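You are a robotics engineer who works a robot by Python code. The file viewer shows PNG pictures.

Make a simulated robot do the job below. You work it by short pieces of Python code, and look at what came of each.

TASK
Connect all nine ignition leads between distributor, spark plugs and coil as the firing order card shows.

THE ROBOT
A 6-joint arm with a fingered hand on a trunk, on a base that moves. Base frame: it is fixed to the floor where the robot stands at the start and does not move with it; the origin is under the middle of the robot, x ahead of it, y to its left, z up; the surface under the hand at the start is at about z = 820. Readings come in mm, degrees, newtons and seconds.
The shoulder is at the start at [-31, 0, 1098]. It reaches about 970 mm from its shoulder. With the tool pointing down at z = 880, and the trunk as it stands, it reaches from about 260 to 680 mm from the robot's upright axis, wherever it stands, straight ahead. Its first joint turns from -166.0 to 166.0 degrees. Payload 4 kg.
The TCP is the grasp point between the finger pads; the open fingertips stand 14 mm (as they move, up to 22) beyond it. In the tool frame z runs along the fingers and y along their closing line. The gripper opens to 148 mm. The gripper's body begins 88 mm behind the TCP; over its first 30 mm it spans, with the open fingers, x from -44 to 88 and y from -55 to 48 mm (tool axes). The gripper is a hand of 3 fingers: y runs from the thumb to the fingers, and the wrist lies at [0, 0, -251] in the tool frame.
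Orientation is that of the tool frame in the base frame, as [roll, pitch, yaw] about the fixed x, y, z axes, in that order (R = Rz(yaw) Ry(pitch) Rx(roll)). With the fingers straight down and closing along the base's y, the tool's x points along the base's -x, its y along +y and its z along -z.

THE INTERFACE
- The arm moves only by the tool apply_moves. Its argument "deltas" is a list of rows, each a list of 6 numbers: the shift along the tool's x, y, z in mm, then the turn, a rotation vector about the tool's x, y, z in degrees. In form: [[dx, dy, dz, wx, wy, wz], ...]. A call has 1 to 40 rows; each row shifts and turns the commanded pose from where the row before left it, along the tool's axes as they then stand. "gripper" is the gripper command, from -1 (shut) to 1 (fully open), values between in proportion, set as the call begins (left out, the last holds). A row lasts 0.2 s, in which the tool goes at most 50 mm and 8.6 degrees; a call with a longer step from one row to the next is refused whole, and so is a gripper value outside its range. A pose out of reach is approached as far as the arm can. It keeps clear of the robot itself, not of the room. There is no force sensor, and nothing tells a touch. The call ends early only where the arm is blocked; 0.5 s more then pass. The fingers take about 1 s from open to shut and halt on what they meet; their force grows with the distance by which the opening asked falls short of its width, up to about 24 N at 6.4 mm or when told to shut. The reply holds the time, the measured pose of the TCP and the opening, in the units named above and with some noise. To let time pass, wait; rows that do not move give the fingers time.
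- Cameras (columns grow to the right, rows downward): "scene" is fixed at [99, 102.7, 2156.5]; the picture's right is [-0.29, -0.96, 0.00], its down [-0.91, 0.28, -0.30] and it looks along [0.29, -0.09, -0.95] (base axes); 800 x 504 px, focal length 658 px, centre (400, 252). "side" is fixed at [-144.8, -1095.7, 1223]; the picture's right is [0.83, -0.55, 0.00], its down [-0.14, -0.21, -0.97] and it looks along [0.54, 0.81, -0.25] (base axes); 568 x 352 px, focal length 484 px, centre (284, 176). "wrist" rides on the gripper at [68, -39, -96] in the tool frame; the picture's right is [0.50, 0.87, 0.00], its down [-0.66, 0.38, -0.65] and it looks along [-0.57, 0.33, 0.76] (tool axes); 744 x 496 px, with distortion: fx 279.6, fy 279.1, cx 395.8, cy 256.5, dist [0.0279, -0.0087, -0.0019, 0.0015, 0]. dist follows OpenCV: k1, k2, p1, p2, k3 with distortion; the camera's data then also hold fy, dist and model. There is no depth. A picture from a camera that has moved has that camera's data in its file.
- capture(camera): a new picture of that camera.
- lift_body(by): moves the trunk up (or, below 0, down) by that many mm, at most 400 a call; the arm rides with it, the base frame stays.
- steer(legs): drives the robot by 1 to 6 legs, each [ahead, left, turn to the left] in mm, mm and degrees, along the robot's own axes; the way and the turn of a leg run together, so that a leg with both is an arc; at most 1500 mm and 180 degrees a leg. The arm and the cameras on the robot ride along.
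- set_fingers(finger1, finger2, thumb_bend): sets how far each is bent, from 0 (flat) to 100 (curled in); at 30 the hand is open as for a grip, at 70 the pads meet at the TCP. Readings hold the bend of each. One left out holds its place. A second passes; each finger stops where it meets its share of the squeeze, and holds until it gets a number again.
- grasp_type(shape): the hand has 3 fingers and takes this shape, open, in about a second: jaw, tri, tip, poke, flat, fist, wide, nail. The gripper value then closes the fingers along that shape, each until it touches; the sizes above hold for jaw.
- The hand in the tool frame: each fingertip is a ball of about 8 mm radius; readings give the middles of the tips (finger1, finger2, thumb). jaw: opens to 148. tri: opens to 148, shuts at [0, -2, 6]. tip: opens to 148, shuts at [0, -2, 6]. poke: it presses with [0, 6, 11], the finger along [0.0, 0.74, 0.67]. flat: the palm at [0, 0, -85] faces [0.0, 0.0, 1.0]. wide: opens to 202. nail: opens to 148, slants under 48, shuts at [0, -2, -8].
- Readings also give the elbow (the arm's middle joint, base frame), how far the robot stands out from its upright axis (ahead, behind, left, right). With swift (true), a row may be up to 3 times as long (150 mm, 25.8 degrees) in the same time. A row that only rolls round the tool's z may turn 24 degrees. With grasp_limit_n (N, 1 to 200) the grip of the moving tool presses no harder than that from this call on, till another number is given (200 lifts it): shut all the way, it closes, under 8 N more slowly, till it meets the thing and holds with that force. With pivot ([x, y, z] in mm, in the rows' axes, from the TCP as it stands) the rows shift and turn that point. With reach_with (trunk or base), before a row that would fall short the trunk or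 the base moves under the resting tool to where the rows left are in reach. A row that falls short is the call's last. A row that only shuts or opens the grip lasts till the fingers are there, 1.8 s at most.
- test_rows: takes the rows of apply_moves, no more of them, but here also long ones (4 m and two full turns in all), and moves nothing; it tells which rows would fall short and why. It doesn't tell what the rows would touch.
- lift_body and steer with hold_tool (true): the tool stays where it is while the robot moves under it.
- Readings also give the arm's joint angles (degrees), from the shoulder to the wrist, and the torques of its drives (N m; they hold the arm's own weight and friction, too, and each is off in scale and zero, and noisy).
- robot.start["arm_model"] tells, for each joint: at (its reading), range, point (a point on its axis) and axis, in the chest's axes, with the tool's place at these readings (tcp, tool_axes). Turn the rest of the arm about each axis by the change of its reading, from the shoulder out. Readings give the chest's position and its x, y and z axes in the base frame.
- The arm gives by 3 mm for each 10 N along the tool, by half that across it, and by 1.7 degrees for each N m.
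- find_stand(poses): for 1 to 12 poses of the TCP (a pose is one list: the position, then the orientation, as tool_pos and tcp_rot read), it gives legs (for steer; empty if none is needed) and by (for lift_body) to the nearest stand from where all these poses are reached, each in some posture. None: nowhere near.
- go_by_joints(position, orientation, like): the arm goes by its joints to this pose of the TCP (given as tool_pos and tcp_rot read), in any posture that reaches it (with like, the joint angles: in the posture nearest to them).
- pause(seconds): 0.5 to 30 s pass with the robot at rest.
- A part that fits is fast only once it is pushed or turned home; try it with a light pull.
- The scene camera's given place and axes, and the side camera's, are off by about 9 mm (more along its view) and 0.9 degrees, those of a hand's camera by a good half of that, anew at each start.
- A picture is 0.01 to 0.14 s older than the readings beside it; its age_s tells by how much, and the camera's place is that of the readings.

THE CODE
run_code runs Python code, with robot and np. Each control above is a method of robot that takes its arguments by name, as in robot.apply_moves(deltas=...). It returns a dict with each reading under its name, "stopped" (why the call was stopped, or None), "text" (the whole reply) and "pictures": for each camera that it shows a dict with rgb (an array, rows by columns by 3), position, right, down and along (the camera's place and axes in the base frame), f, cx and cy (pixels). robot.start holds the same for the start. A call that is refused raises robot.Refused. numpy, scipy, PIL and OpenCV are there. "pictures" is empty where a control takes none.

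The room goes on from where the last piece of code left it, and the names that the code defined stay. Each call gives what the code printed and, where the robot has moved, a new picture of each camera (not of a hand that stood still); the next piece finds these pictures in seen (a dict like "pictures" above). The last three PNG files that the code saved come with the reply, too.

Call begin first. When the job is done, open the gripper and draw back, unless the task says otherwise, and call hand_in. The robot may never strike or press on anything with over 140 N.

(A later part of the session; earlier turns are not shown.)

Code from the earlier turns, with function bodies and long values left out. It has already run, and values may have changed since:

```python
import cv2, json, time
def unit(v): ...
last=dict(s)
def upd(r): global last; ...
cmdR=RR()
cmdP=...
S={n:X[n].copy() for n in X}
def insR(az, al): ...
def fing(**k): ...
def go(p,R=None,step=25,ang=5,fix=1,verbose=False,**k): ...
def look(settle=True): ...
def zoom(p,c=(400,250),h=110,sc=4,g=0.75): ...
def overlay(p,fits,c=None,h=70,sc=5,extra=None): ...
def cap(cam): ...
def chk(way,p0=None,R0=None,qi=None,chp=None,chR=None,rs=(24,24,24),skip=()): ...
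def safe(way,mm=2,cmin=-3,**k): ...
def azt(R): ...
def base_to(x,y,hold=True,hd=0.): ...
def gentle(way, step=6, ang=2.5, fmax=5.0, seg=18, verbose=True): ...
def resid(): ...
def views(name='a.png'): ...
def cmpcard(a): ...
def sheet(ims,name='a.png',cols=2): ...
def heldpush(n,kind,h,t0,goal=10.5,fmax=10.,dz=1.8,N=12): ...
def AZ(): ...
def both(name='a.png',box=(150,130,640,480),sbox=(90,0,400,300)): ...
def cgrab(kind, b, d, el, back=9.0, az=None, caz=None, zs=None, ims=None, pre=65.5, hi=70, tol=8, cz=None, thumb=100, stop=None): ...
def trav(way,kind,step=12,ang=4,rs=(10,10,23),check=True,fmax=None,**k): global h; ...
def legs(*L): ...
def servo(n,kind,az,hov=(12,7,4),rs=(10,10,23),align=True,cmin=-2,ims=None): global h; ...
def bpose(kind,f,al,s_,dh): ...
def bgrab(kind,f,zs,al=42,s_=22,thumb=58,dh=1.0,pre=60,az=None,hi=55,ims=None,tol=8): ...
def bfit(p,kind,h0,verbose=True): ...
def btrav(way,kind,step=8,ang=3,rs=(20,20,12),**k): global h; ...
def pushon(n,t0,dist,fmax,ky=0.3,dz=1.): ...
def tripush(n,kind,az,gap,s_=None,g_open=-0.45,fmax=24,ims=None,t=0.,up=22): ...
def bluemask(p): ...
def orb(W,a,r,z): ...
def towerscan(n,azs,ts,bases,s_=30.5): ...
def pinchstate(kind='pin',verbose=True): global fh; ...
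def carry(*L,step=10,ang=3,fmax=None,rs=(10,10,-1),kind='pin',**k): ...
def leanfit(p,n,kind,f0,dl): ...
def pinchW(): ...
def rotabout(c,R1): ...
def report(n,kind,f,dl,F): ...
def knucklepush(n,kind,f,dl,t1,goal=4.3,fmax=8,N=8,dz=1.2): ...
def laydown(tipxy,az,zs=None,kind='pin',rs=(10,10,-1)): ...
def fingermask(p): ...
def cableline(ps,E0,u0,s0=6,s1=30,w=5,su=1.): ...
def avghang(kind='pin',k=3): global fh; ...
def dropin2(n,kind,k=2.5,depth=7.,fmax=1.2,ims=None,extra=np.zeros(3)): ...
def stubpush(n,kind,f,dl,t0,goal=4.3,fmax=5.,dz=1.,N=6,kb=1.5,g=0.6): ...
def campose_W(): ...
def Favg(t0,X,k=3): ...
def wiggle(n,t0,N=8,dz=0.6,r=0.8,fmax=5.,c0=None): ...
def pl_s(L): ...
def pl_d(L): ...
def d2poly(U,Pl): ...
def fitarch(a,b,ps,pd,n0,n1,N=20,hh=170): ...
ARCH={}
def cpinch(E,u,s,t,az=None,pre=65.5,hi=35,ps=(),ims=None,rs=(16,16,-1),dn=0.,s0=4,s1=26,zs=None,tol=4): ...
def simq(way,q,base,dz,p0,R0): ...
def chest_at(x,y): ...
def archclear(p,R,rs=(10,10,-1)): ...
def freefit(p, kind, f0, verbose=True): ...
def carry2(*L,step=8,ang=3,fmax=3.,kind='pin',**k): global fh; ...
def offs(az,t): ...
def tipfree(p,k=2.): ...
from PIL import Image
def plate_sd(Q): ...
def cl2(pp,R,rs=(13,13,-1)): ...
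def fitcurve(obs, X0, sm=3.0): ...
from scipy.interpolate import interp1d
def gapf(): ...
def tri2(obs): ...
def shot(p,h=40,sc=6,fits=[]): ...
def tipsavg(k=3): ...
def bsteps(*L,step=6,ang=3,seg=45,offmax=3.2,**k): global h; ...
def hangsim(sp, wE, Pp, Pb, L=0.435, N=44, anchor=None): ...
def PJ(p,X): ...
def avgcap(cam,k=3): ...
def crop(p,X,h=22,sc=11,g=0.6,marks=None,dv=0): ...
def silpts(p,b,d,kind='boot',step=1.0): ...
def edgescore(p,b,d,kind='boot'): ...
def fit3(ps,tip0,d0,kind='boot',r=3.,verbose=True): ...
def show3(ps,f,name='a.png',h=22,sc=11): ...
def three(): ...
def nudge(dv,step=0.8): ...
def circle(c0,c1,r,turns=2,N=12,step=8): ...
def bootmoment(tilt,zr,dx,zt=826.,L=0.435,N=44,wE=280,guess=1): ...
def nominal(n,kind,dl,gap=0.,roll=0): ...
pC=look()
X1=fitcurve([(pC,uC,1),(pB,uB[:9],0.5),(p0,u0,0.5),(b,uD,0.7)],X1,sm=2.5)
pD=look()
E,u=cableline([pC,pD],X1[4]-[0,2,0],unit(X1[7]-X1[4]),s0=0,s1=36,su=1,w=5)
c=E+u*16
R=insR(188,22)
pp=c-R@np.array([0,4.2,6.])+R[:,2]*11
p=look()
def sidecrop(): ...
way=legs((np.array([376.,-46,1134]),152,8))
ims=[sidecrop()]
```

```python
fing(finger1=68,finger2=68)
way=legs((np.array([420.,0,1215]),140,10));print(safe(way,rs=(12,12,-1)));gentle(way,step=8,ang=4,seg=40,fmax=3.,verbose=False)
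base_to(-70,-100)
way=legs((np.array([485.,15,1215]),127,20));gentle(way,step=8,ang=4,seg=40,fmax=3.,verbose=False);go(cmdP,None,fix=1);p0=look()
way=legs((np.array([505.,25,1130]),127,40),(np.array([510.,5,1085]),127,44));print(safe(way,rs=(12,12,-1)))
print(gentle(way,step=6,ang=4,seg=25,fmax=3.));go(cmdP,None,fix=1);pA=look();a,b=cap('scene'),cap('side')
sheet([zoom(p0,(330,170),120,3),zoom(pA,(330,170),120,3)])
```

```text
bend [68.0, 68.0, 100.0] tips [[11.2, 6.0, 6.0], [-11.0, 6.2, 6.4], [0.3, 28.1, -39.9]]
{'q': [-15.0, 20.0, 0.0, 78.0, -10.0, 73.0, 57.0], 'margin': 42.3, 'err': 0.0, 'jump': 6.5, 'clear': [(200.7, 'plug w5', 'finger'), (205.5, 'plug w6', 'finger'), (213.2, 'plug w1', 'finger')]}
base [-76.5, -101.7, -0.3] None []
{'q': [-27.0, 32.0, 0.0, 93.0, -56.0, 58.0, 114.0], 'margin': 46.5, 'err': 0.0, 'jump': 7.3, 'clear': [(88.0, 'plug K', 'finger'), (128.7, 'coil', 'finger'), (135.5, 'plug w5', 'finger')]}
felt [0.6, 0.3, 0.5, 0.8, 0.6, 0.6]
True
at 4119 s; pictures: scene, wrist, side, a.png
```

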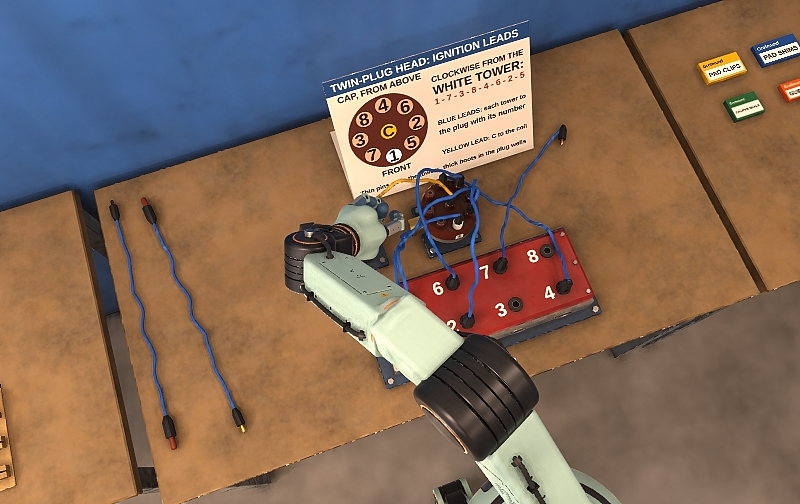

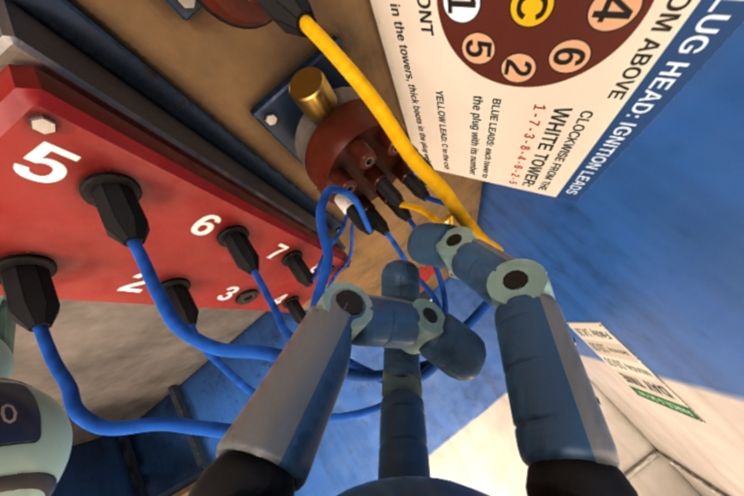

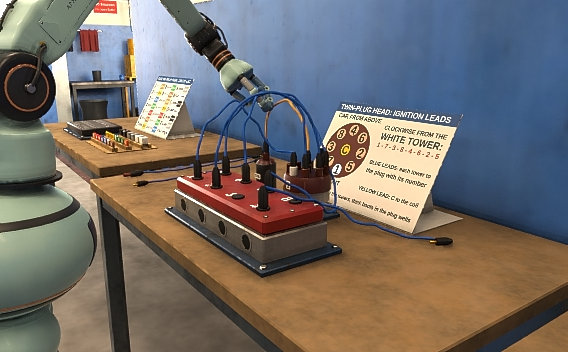

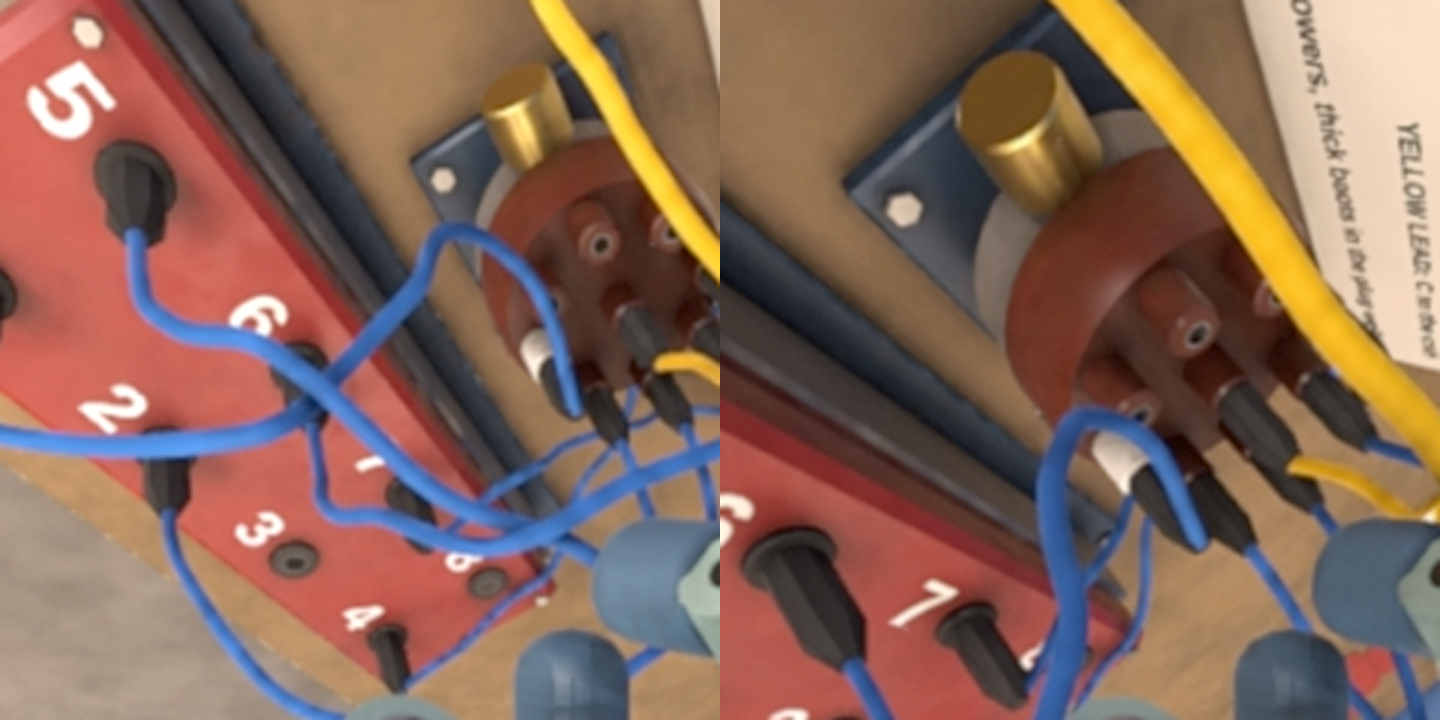

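```python
u0=np.array([(572,408),(565,370),(552,325),(535,285),(505,252),(470,233),(440,235),(425,265),(400,310),(350,365),(300,415),(260,432),(160,442),(60,440),(5,435)])/3+[210,50]-0.33
uA=(np.array([(1197,543),(1180,500),(1160,460),(1130,428),(1095,417),(1062,440),(1050,490),(1060,570),(1070,640),(1060,700)])-[720,0])/3+[210,50]-0.33
uD=(np.array([(940,277),(900,273),(870,258),(845,222),(825,185),(800,155),(775,122),(755,120),(720,155),(680,190),(662,240),(654,295)])-[570,0])/3+[170,60]-0.33
pts=np.array([S['w1']+[0,0,44],[335,0,1035],[385,0,1085],[420,-5,1100],[470,-20,1050],[503,-60,995],[510,-105,985],S['T1']+[0,0,35]])
s_=np.r_[0,np.cumsum(np.linalg.norm(np.diff(pts,axis=0),axis=1))];X0=interp1d(s_,pts,axis=0)(np.linspace(0,s_[-1],32))
X1=fitcurve([(pA,uA,1),(p0,u0,1),(b,uD,1)],X0,sm=2.5);ARCH['1']=X1;print((X1[14:]-S['T7']).round(0),np.linalg.norm(np.diff(X1,axis=0),axis=1).sum());print(X1[:14].round(0))
sheet([overlay(p_,[],c=(330,170),h=120,sc=3,extra=X1) for p_ in (p0,pA)])
```

```text
[[-83. 112. 152.]
 [-74. 108. 141.]
 [-66. 104. 130.]
 [-59. 100. 118.]
 [-51.  96. 106.]
 [-43.  93.  94.]
 [-37.  91.  81.]
 [-32.  89.  68.]
 [-27.  85.  55.]
 [-22.  76.  45.]
 [-16.  66.  36.]
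 [-11.  55.  30.]
 [ -7.  41.  27.]
 [ -5.  27.  27.]
 [ -5.  12.  28.]
 [ -7.  -2.  30.]
 [-10. -17.  32.]
 [-13. -31.  35.]] 446.46826573479825
[[ 316.    2.  969.]
 [ 321.    4.  982.]
 [ 325.    6.  996.]
 [ 329.    8. 1010.]
 [ 334.   10. 1023.]
 [ 340.   12. 1036.]
 [ 347.   13. 1049.]
 [ 356.   13. 1060.]
 [ 367.   14. 1069.]
 [ 378.   13. 1078.]
 [ 390.   13. 1087.]
 [ 401.   13. 1096.]
 [ 413.   12. 1104.]
 [ 425.    9. 1110.]]
at 4119 s; pictures: a.png
```

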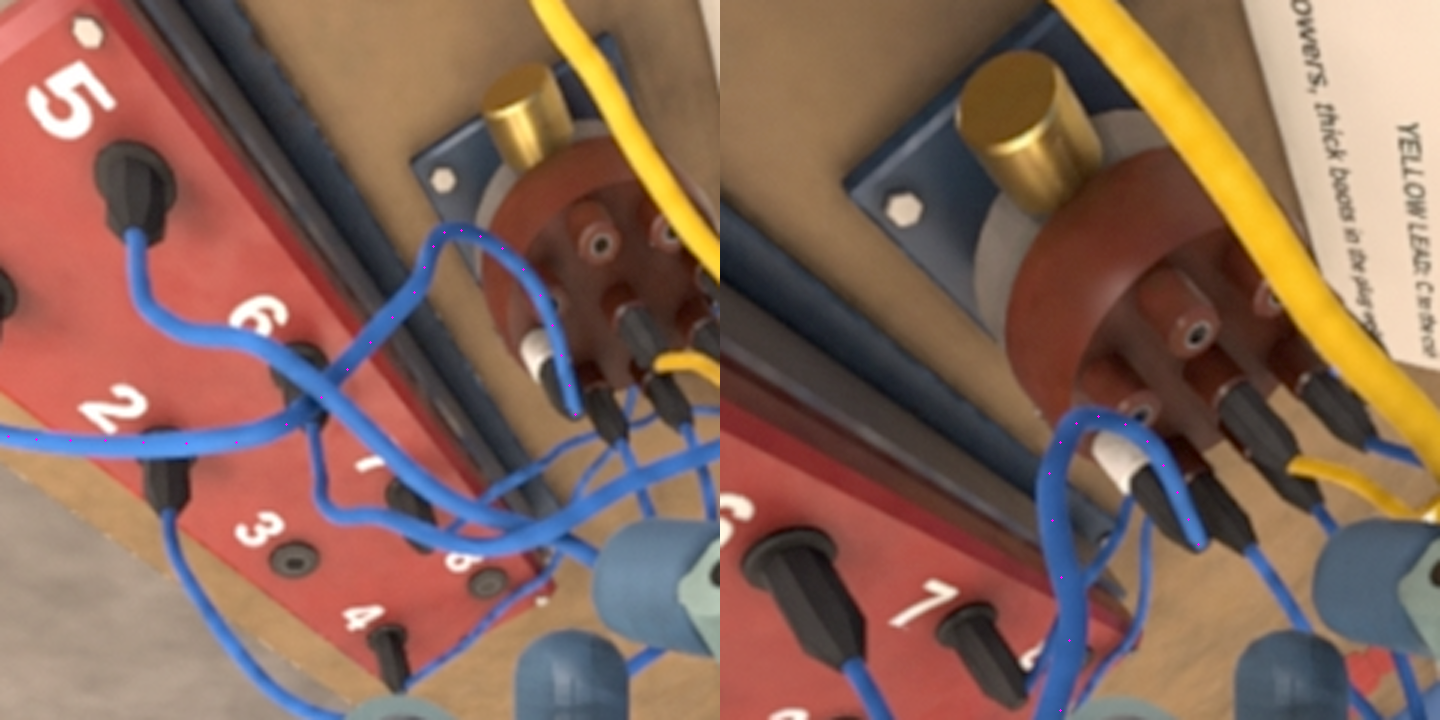

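```python
ims=[];PS=[]
for tgt in ((np.array([528.,-45,1065]),120,44),(np.array([530.,-88,1040]),122,44),(np.array([522.,-110,1016]),125,44)):
    way=legs(tgt);print(safe(way,rs=(12,12,-1)),archclear(*way[-1]));ok=gentle(way,step=4,ang=4,seg=15,fmax=2.5);p=look();ims.append(p['rgb']);PS.append(p)
    if not ok: break
sheet(ims[:2],'a.png',1);a,b=views('b.png')
```

```text
{'q': [-22.0, 36.0, 0.0, 89.0, -56.0, 59.0, 116.0], 'margin': 55.7, 'err': 0.0, 'jump': 2.7, 'clear': [(87.3, 'plug K', 'finger'), (93.2, 'plug T1', 'finger'), (94.5, 'plug TC', 'finger')]} [(-10, 'Y', 'f1'), (3, '5', 'f2'), (8, '6', 'f2')]
felt [0.4, 0.1, 0.2, 0.6]
{'q': [-17.0, 36.0, 0.0, 95.0, -61.0, 52.0, 117.0], 'margin': 52.3, 'err': 0.0, 'jump': 3.5, 'clear': [(46.2, 'plug T1', 'finger'), (48.0, 'plug TC', 'finger'), (58.2, 'plug K', 'cam')]} [(-21, '5', 'f2'), (-15, '6', 'f2'), (-8, 'Y', 'cam')]
felt [0.5, 0.5, 0.3, 0.3]
{'q': [-15.0, 35.0, 0.0, 100.0, -67.0, 46.0, 122.0], 'margin': 46.6, 'err': 0.0, 'jump': 7.0, 'clear': [(12.9, 'plug T1', 'finger'), (22.2, 'plug TC', 'finger'), (36.8, 'plug T5', 'finger')]} [(-30, '5', 'palm'), (-7, '6', 'palm'), (-5, '1', 'th')]
felt [0.5, 0.3, 0.7]
at 4134 s; pictures: scene, wrist, side, a.png, b.png
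```

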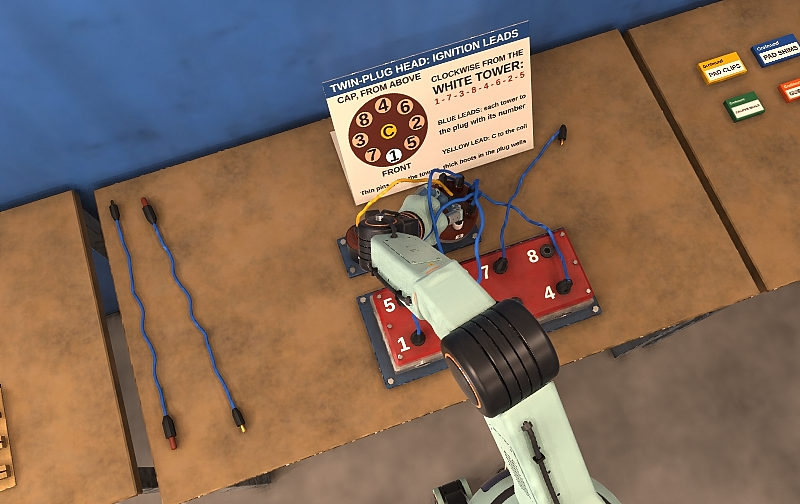

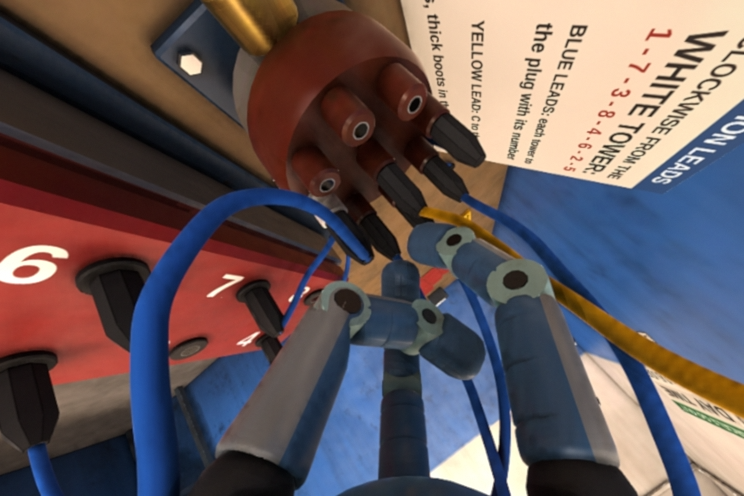

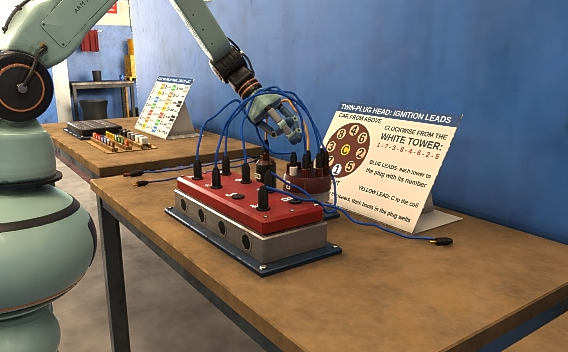

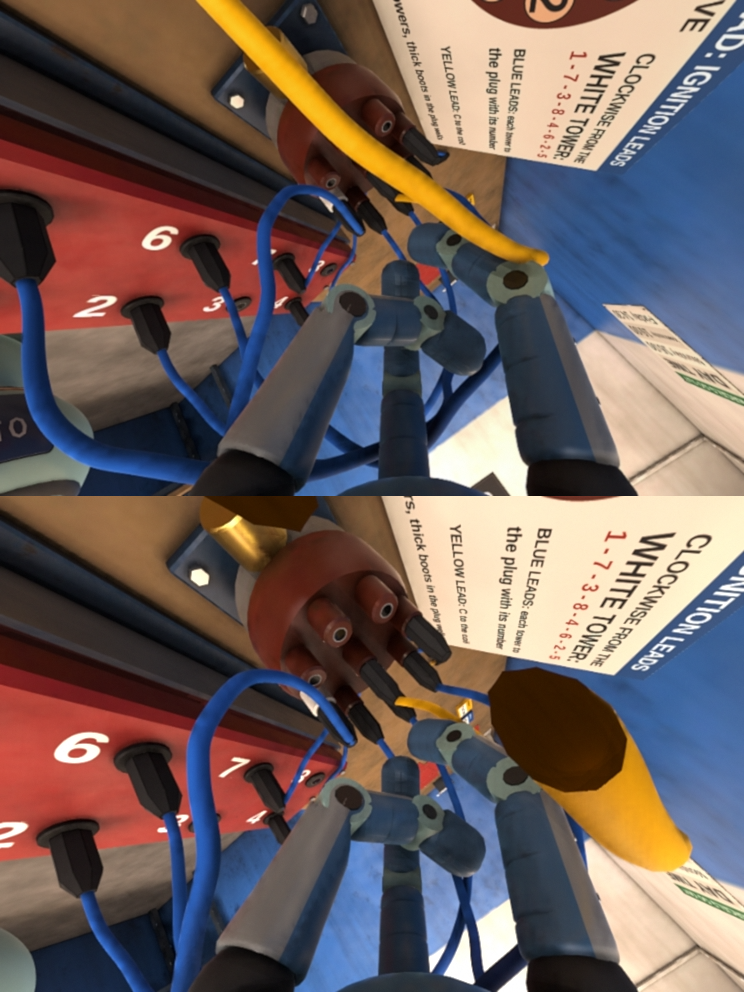

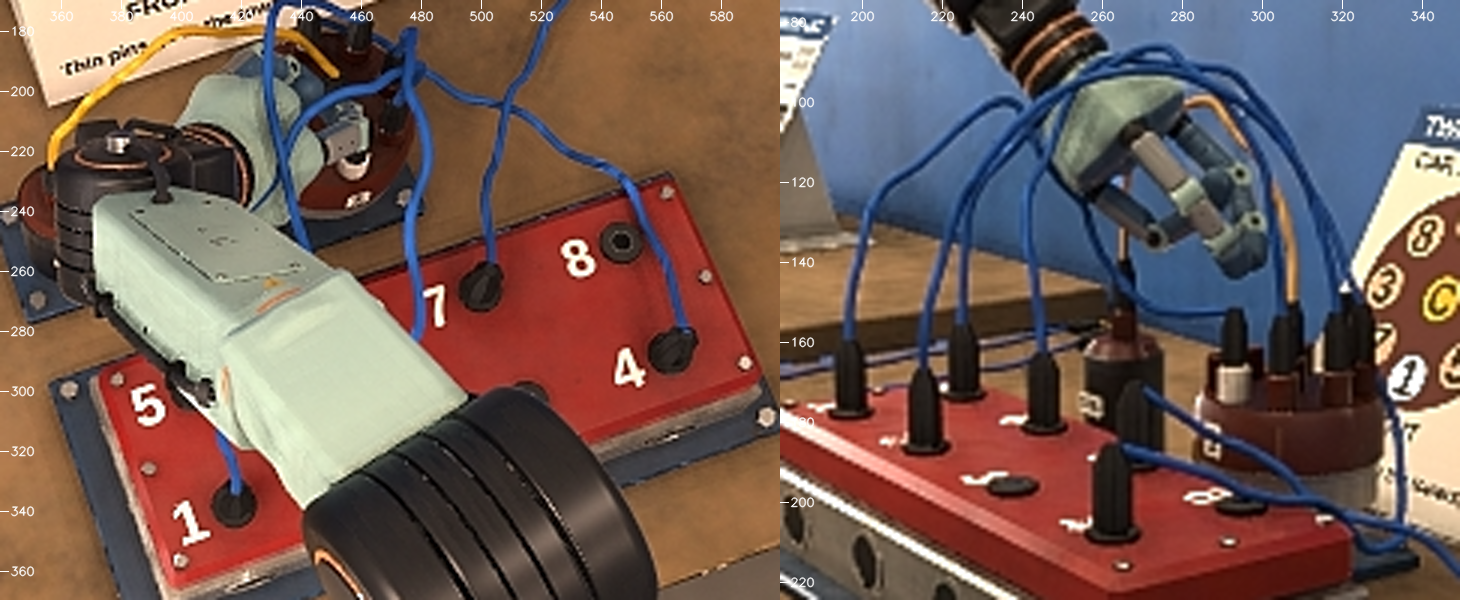

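```python
p=PS[-1];uW=[(365,255),(340,228),(315,207),(285,197),(250,198),(215,213),(185,243),(160,285),(148,340)]
uD=(np.array([(1232,313),(1190,313),(1150,310),(1125,295),(1105,265),(1090,225)],float)-[780,0])/4+[180,75]-0.37
Xh=fitcurve([(p,uW,1),(b,uD,1)],X1[18:],sm=2.5);print((Xh-S['T7']).round(0))
im=overlay(p,nominal('T7','pin',np.zeros(3),14.3),c=(350,220),h=80,sc=4,extra=Xh);Image.fromarray(im).save('a.png')
ims=[]
for tgt in ((np.array([514.,-85,1036]),129,44),(np.array([505.,-40,1065]),130,44),(np.array([500.,15,1120]),128,42),(np.array([485.,20,1215]),127,20)):
    way=legs(tgt);safe(way,rs=(12,12,-1));ok=gentle(way,step=5,ang=4,seg=15,fmax=2.5);p=look(False);ims.append(p['rgb'][::2,::2])
    if not ok: break
sheet(ims,'b.png',2)
```

```text
[[-51.  96. 105.]
 [-48.  91.  92.]
 [-45.  87.  78.]
 [-42.  82.  65.]
 [-39.  77.  51.]
 [-34.  70.  39.]
 [-28.  62.  30.]
 [-21.  51.  23.]
 [-14.  39.  22.]
 [ -9.  26.  23.]
 [ -9.  12.  25.]
 [ -9.  -3.  28.]
 [-10. -17.  31.]
 [-12. -31.  35.]]
felt [0.4, 1.3, 0.7]
felt [0.5, 3.4]
at 4139 s; pictures: scene, wrist, side, a.png, b.png
```

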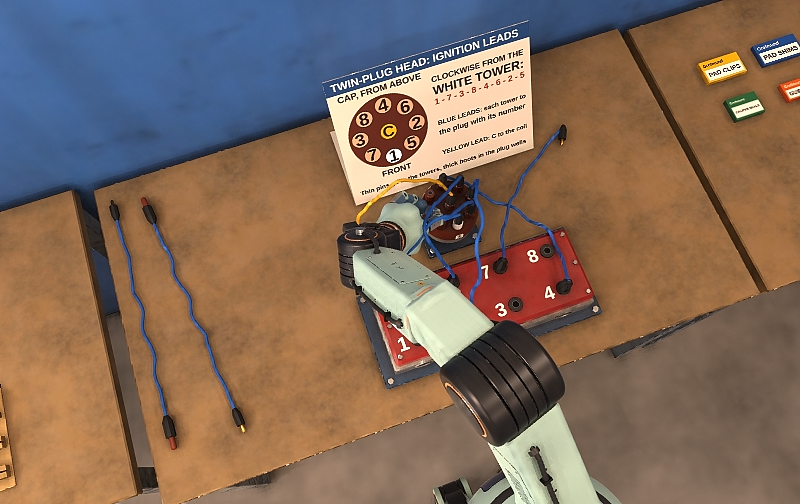

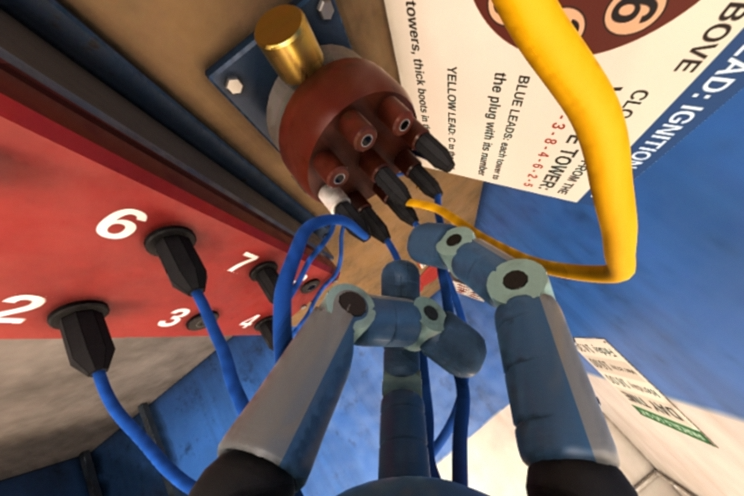

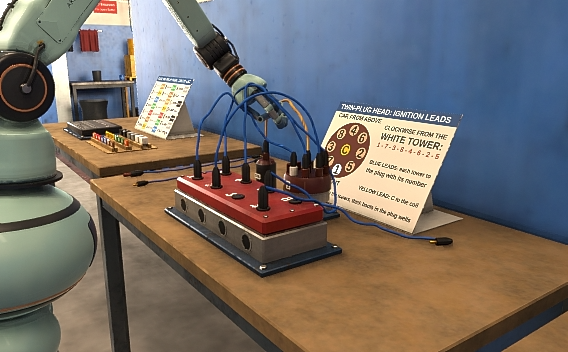

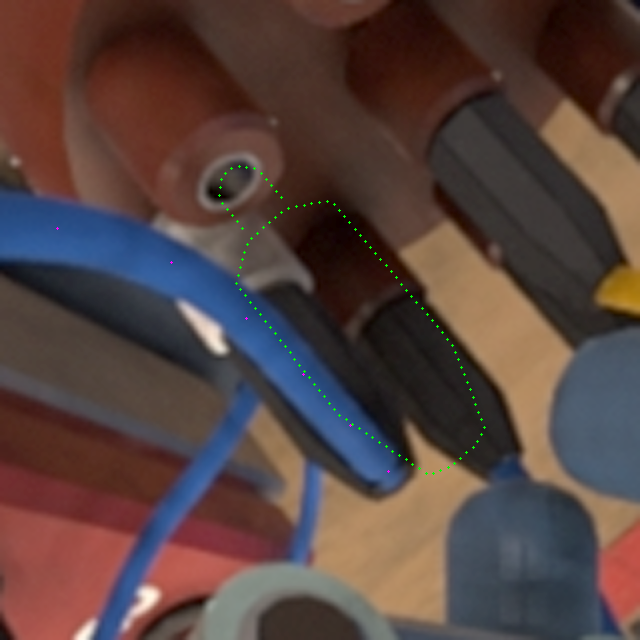

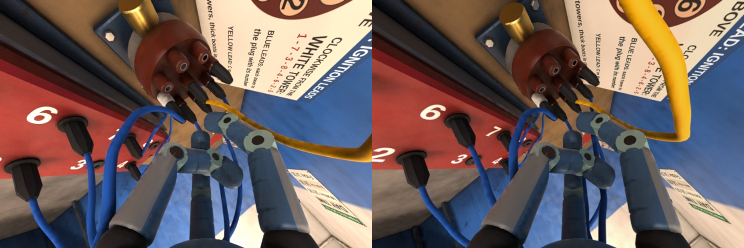

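```python
a,b=avgcap('scene'),avgcap('side');print(cmdP,resid())
sheet([cv2.resize(a['rgb'][165:315,370:520],None,fx=5,fy=5,interpolation=cv2.INTER_CUBIC),cv2.resize(b['rgb'][45:195,185:335],None,fx=5,fy=5,interpolation=cv2.INTER_CUBIC)])
```

```text
[ 510.97  -62.78 1049.77] 3.445504094306825
at 4139 s; pictures: a.png
```

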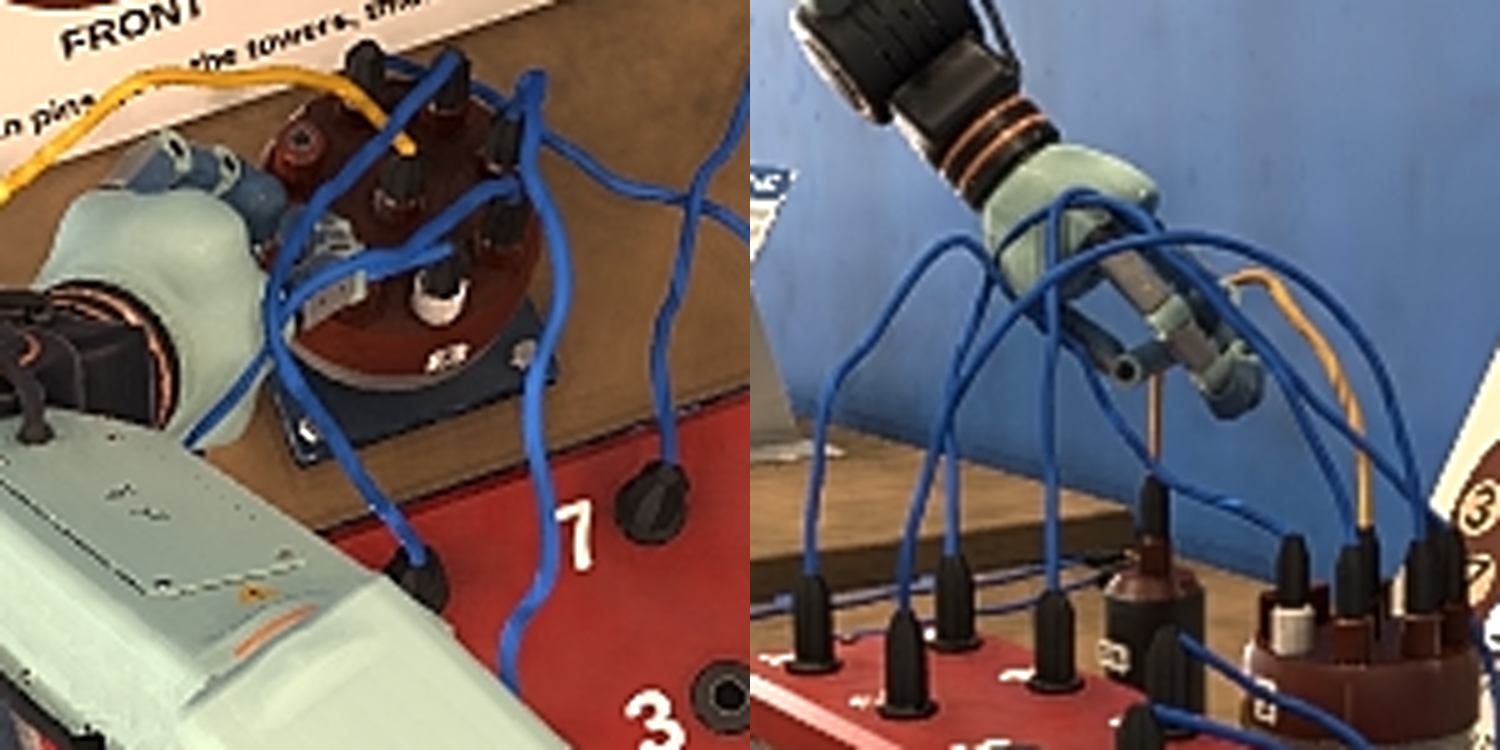

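```python
print(cmdP,AZ(),azt(cmdR),last['joint angles'],last['bend'],resid())
```

```text
[ 510.97  -62.78 1049.77] 129.79661949516026 (np.float64(129.79661949516026), np.float64(43.92606089530105)) [-19.9, 30.2, 0.0, 102.8, -65.4, 47.3, 118.7] [68.0, 68.0, 100.0] 3.445504094306825
at 4139 s; pictures: none, as the robot has not moved
```

```python
a,b=views('a.png')
p=look(False)
Image.fromarray(p['rgb']).save('b.png')
Image.fromarray(cv2.resize(a['rgb'],None,fx=1.5,fy=1.5,interpolation=cv2.INTER_CUBIC)).save('c.png')
```

```text
at 4139 s; pictures: a.png, b.png, c.png
```

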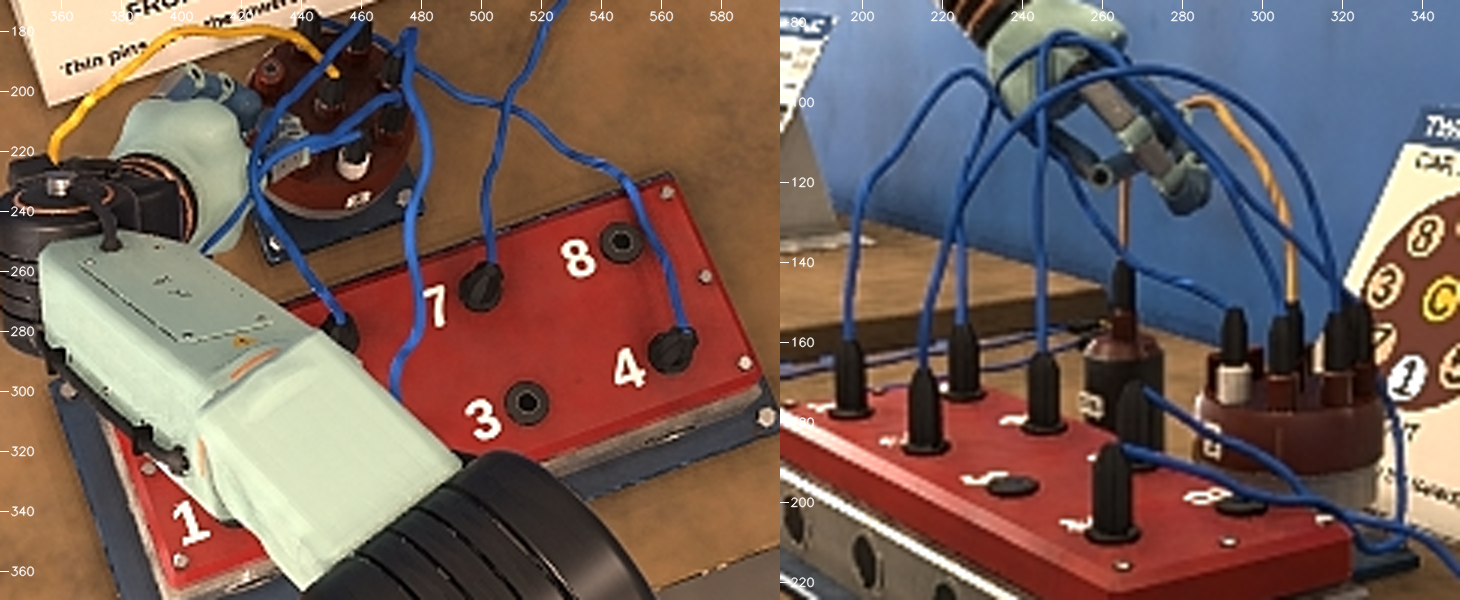

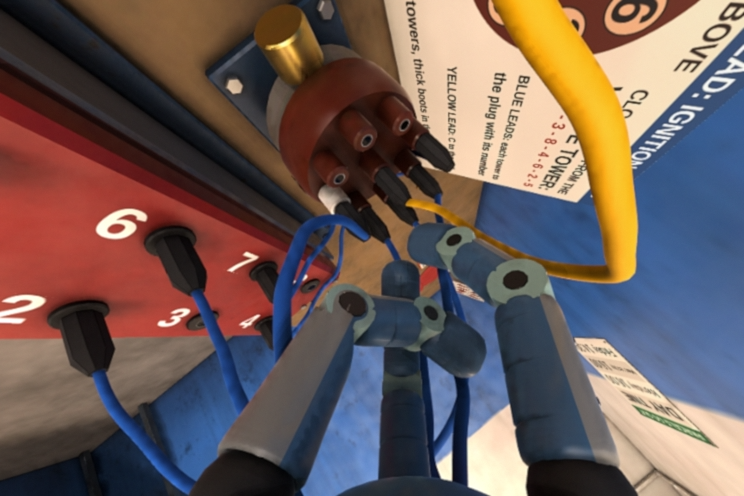

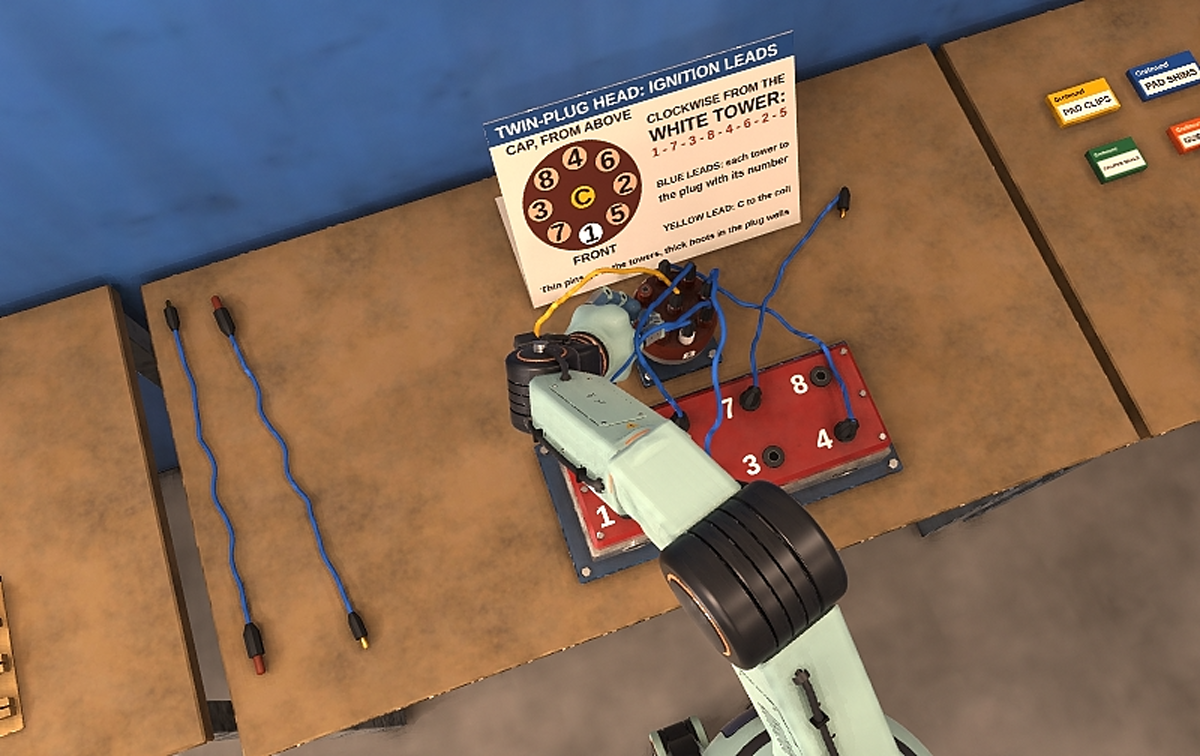

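```python
try:
    X=tri2(a,(423,222),b,(249,83));print(X)
except Exception as e: print(e)
```

```text
tri2() takes 1 positional argument but 4 were given
at 4139 s; pictures: none, as the robot has not moved
```

```python
X,e=tri2([(a,(423,222)),(b,(249,83))]);print(X,e,cmdR.T@(X-cmdP))
p0=cmdP.copy();R0=cmdR.copy()
ok=gentle([(p0-22*R0[:,1]+6*R0[:,2],None)],step=5,seg=8,fmax=5)
print(ok,cmdP)
a,b=views('a.png')
```

```text
[ 451.46  -42.3  1155.21] [-0.39  2.14  3.04 -1.19] [ -32.08   34.49 -113.4 ]
felt [0.8, 0.9, 1.1]
True [ 503.56  -54.31 1029.69]
at 4142 s; pictures: scene, wrist, side, a.png
```

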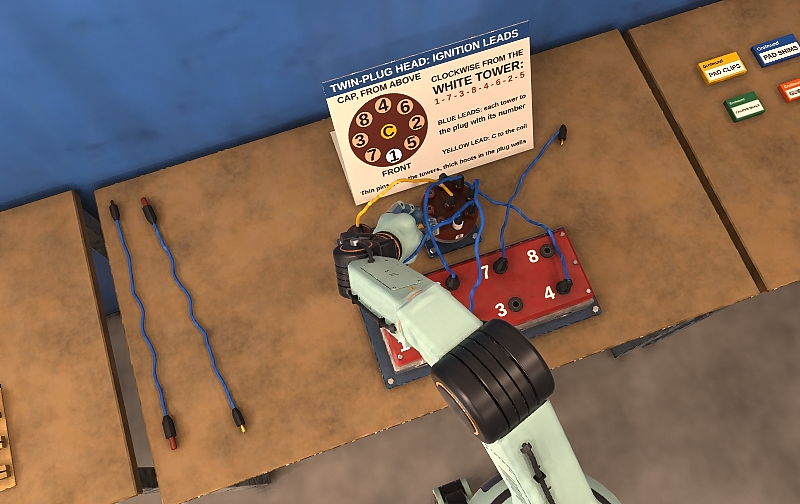

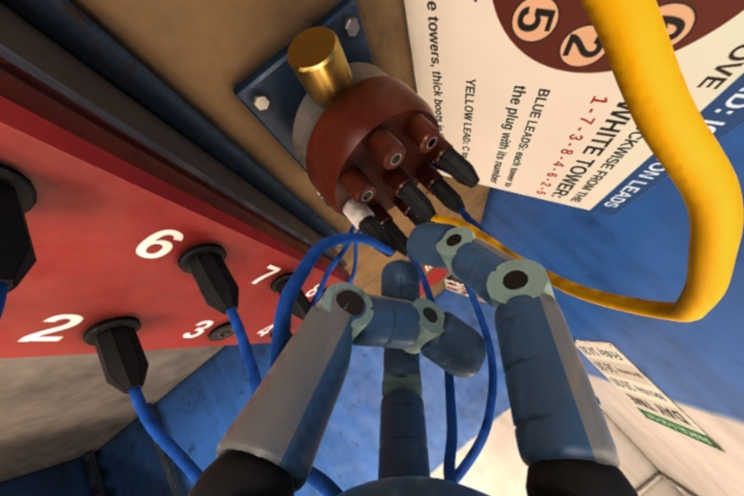

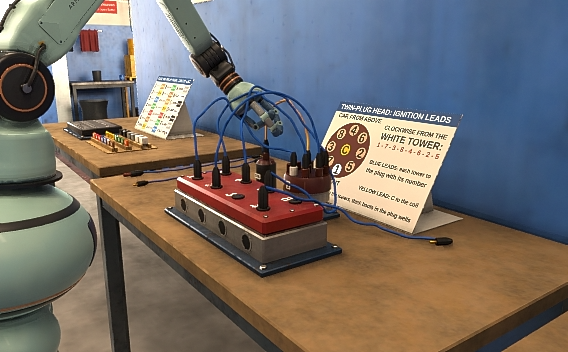

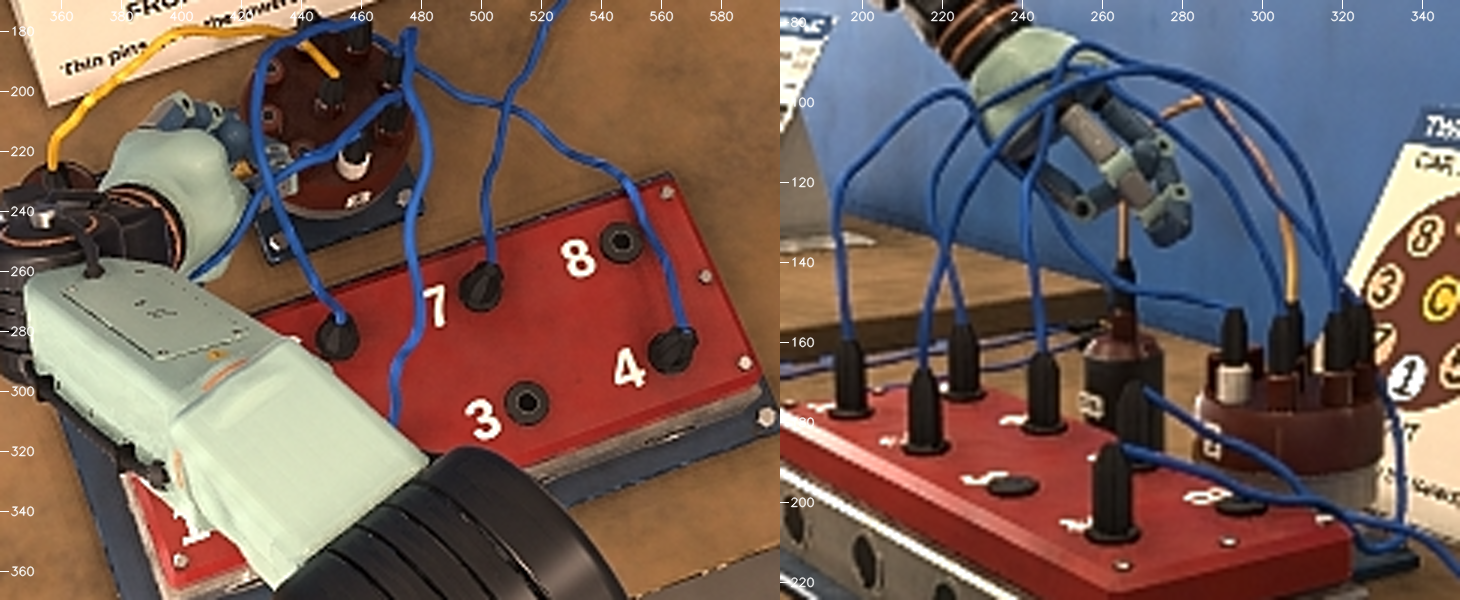

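```python
R0=cmdR.copy()
way=[((500,-20,1040),R0),((494,12,1060),R0)]
print(chk(way,rs=(10,10,-1)))
ok=gentle(way,step=5,seg=12,fmax=3)
print(ok,cmdP)
a,b=views('a.png')
```

```text
{'q': [-28.0, 31.0, 0.0, 99.0, -60.0, 54.0, 119.0], 'margin': 45.6, 'err': 0.0, 'jump': 3.9, 'clear': [(69.1, 'plug K', 'finger'), (89.7, 'plug w5', 'finger'), (101.6, 'coil', 'finger')]}
felt [1.0, 1.0, 0.6, 0.5, 0.3, 1.9, 0.7, 0.3]
True [ 493.95   11.65 1060.03]
at 4150 s; pictures: scene, wrist, side, a.png
```

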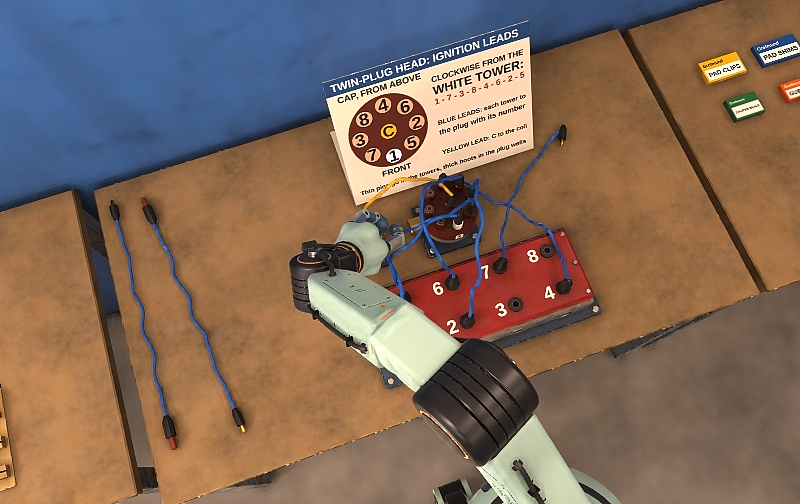

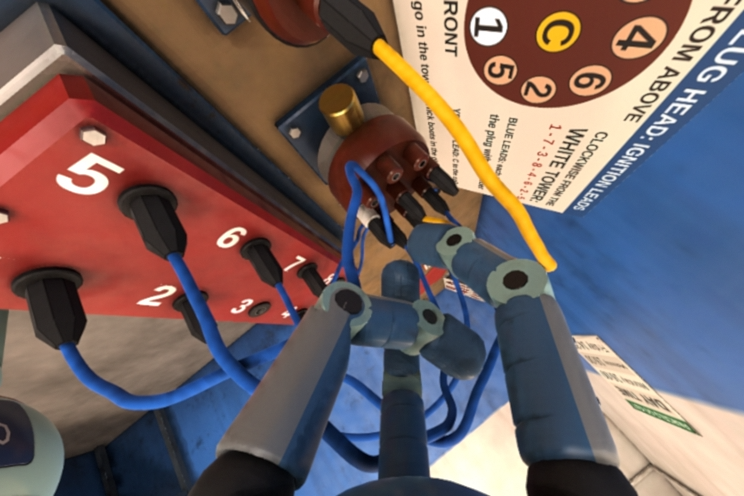

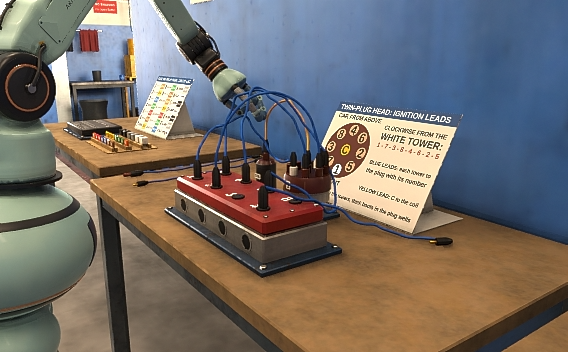

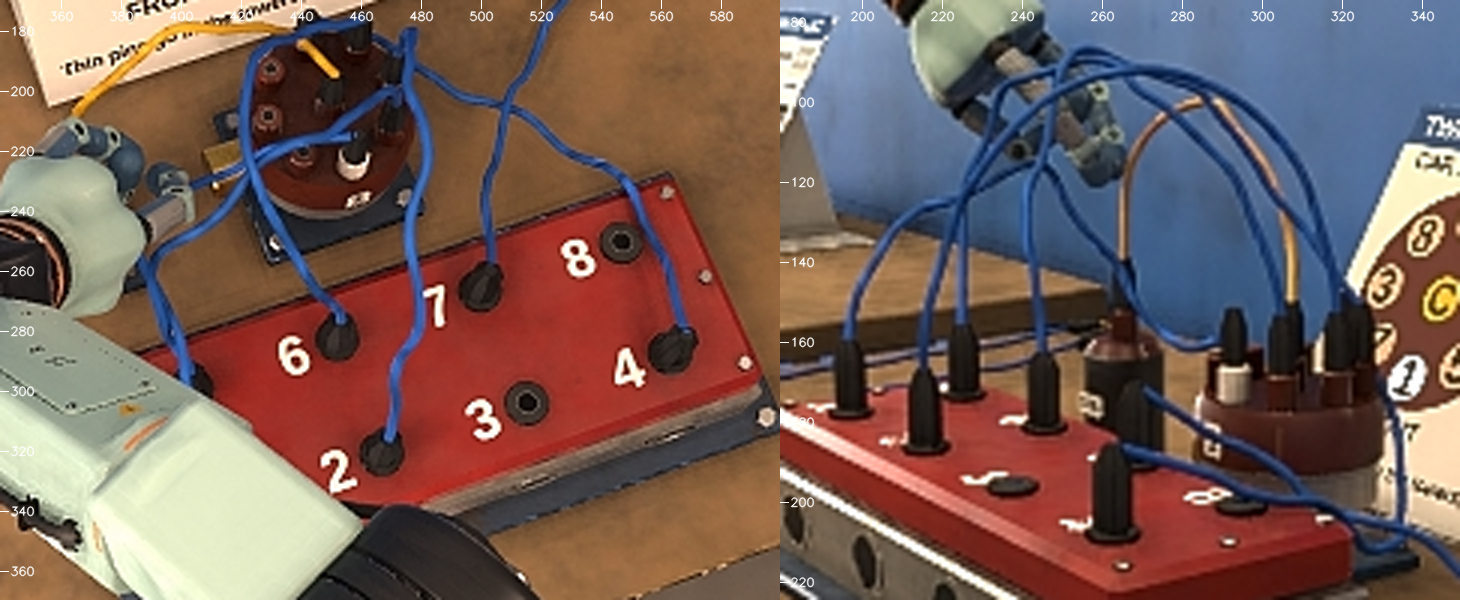

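```python
R0=cmdR.copy()
way=[((490,35,1085),R0),((490,45,1150),R0)]
ok=gentle(way,step=6,seg=20,fmax=3)
print(ok,cmdP)
pA=look()
a,b=views('a.png')
Image.fromarray(zoom(pA,(370,170),110,4)).save('b.png')
```

```text
felt [0.7, 0.7, 0.3, 0.3, 0.1, 0.2]
True [ 490.46   45.24 1150.18]
at 4157 s; pictures: scene, wrist, side, a.png, b.png
```

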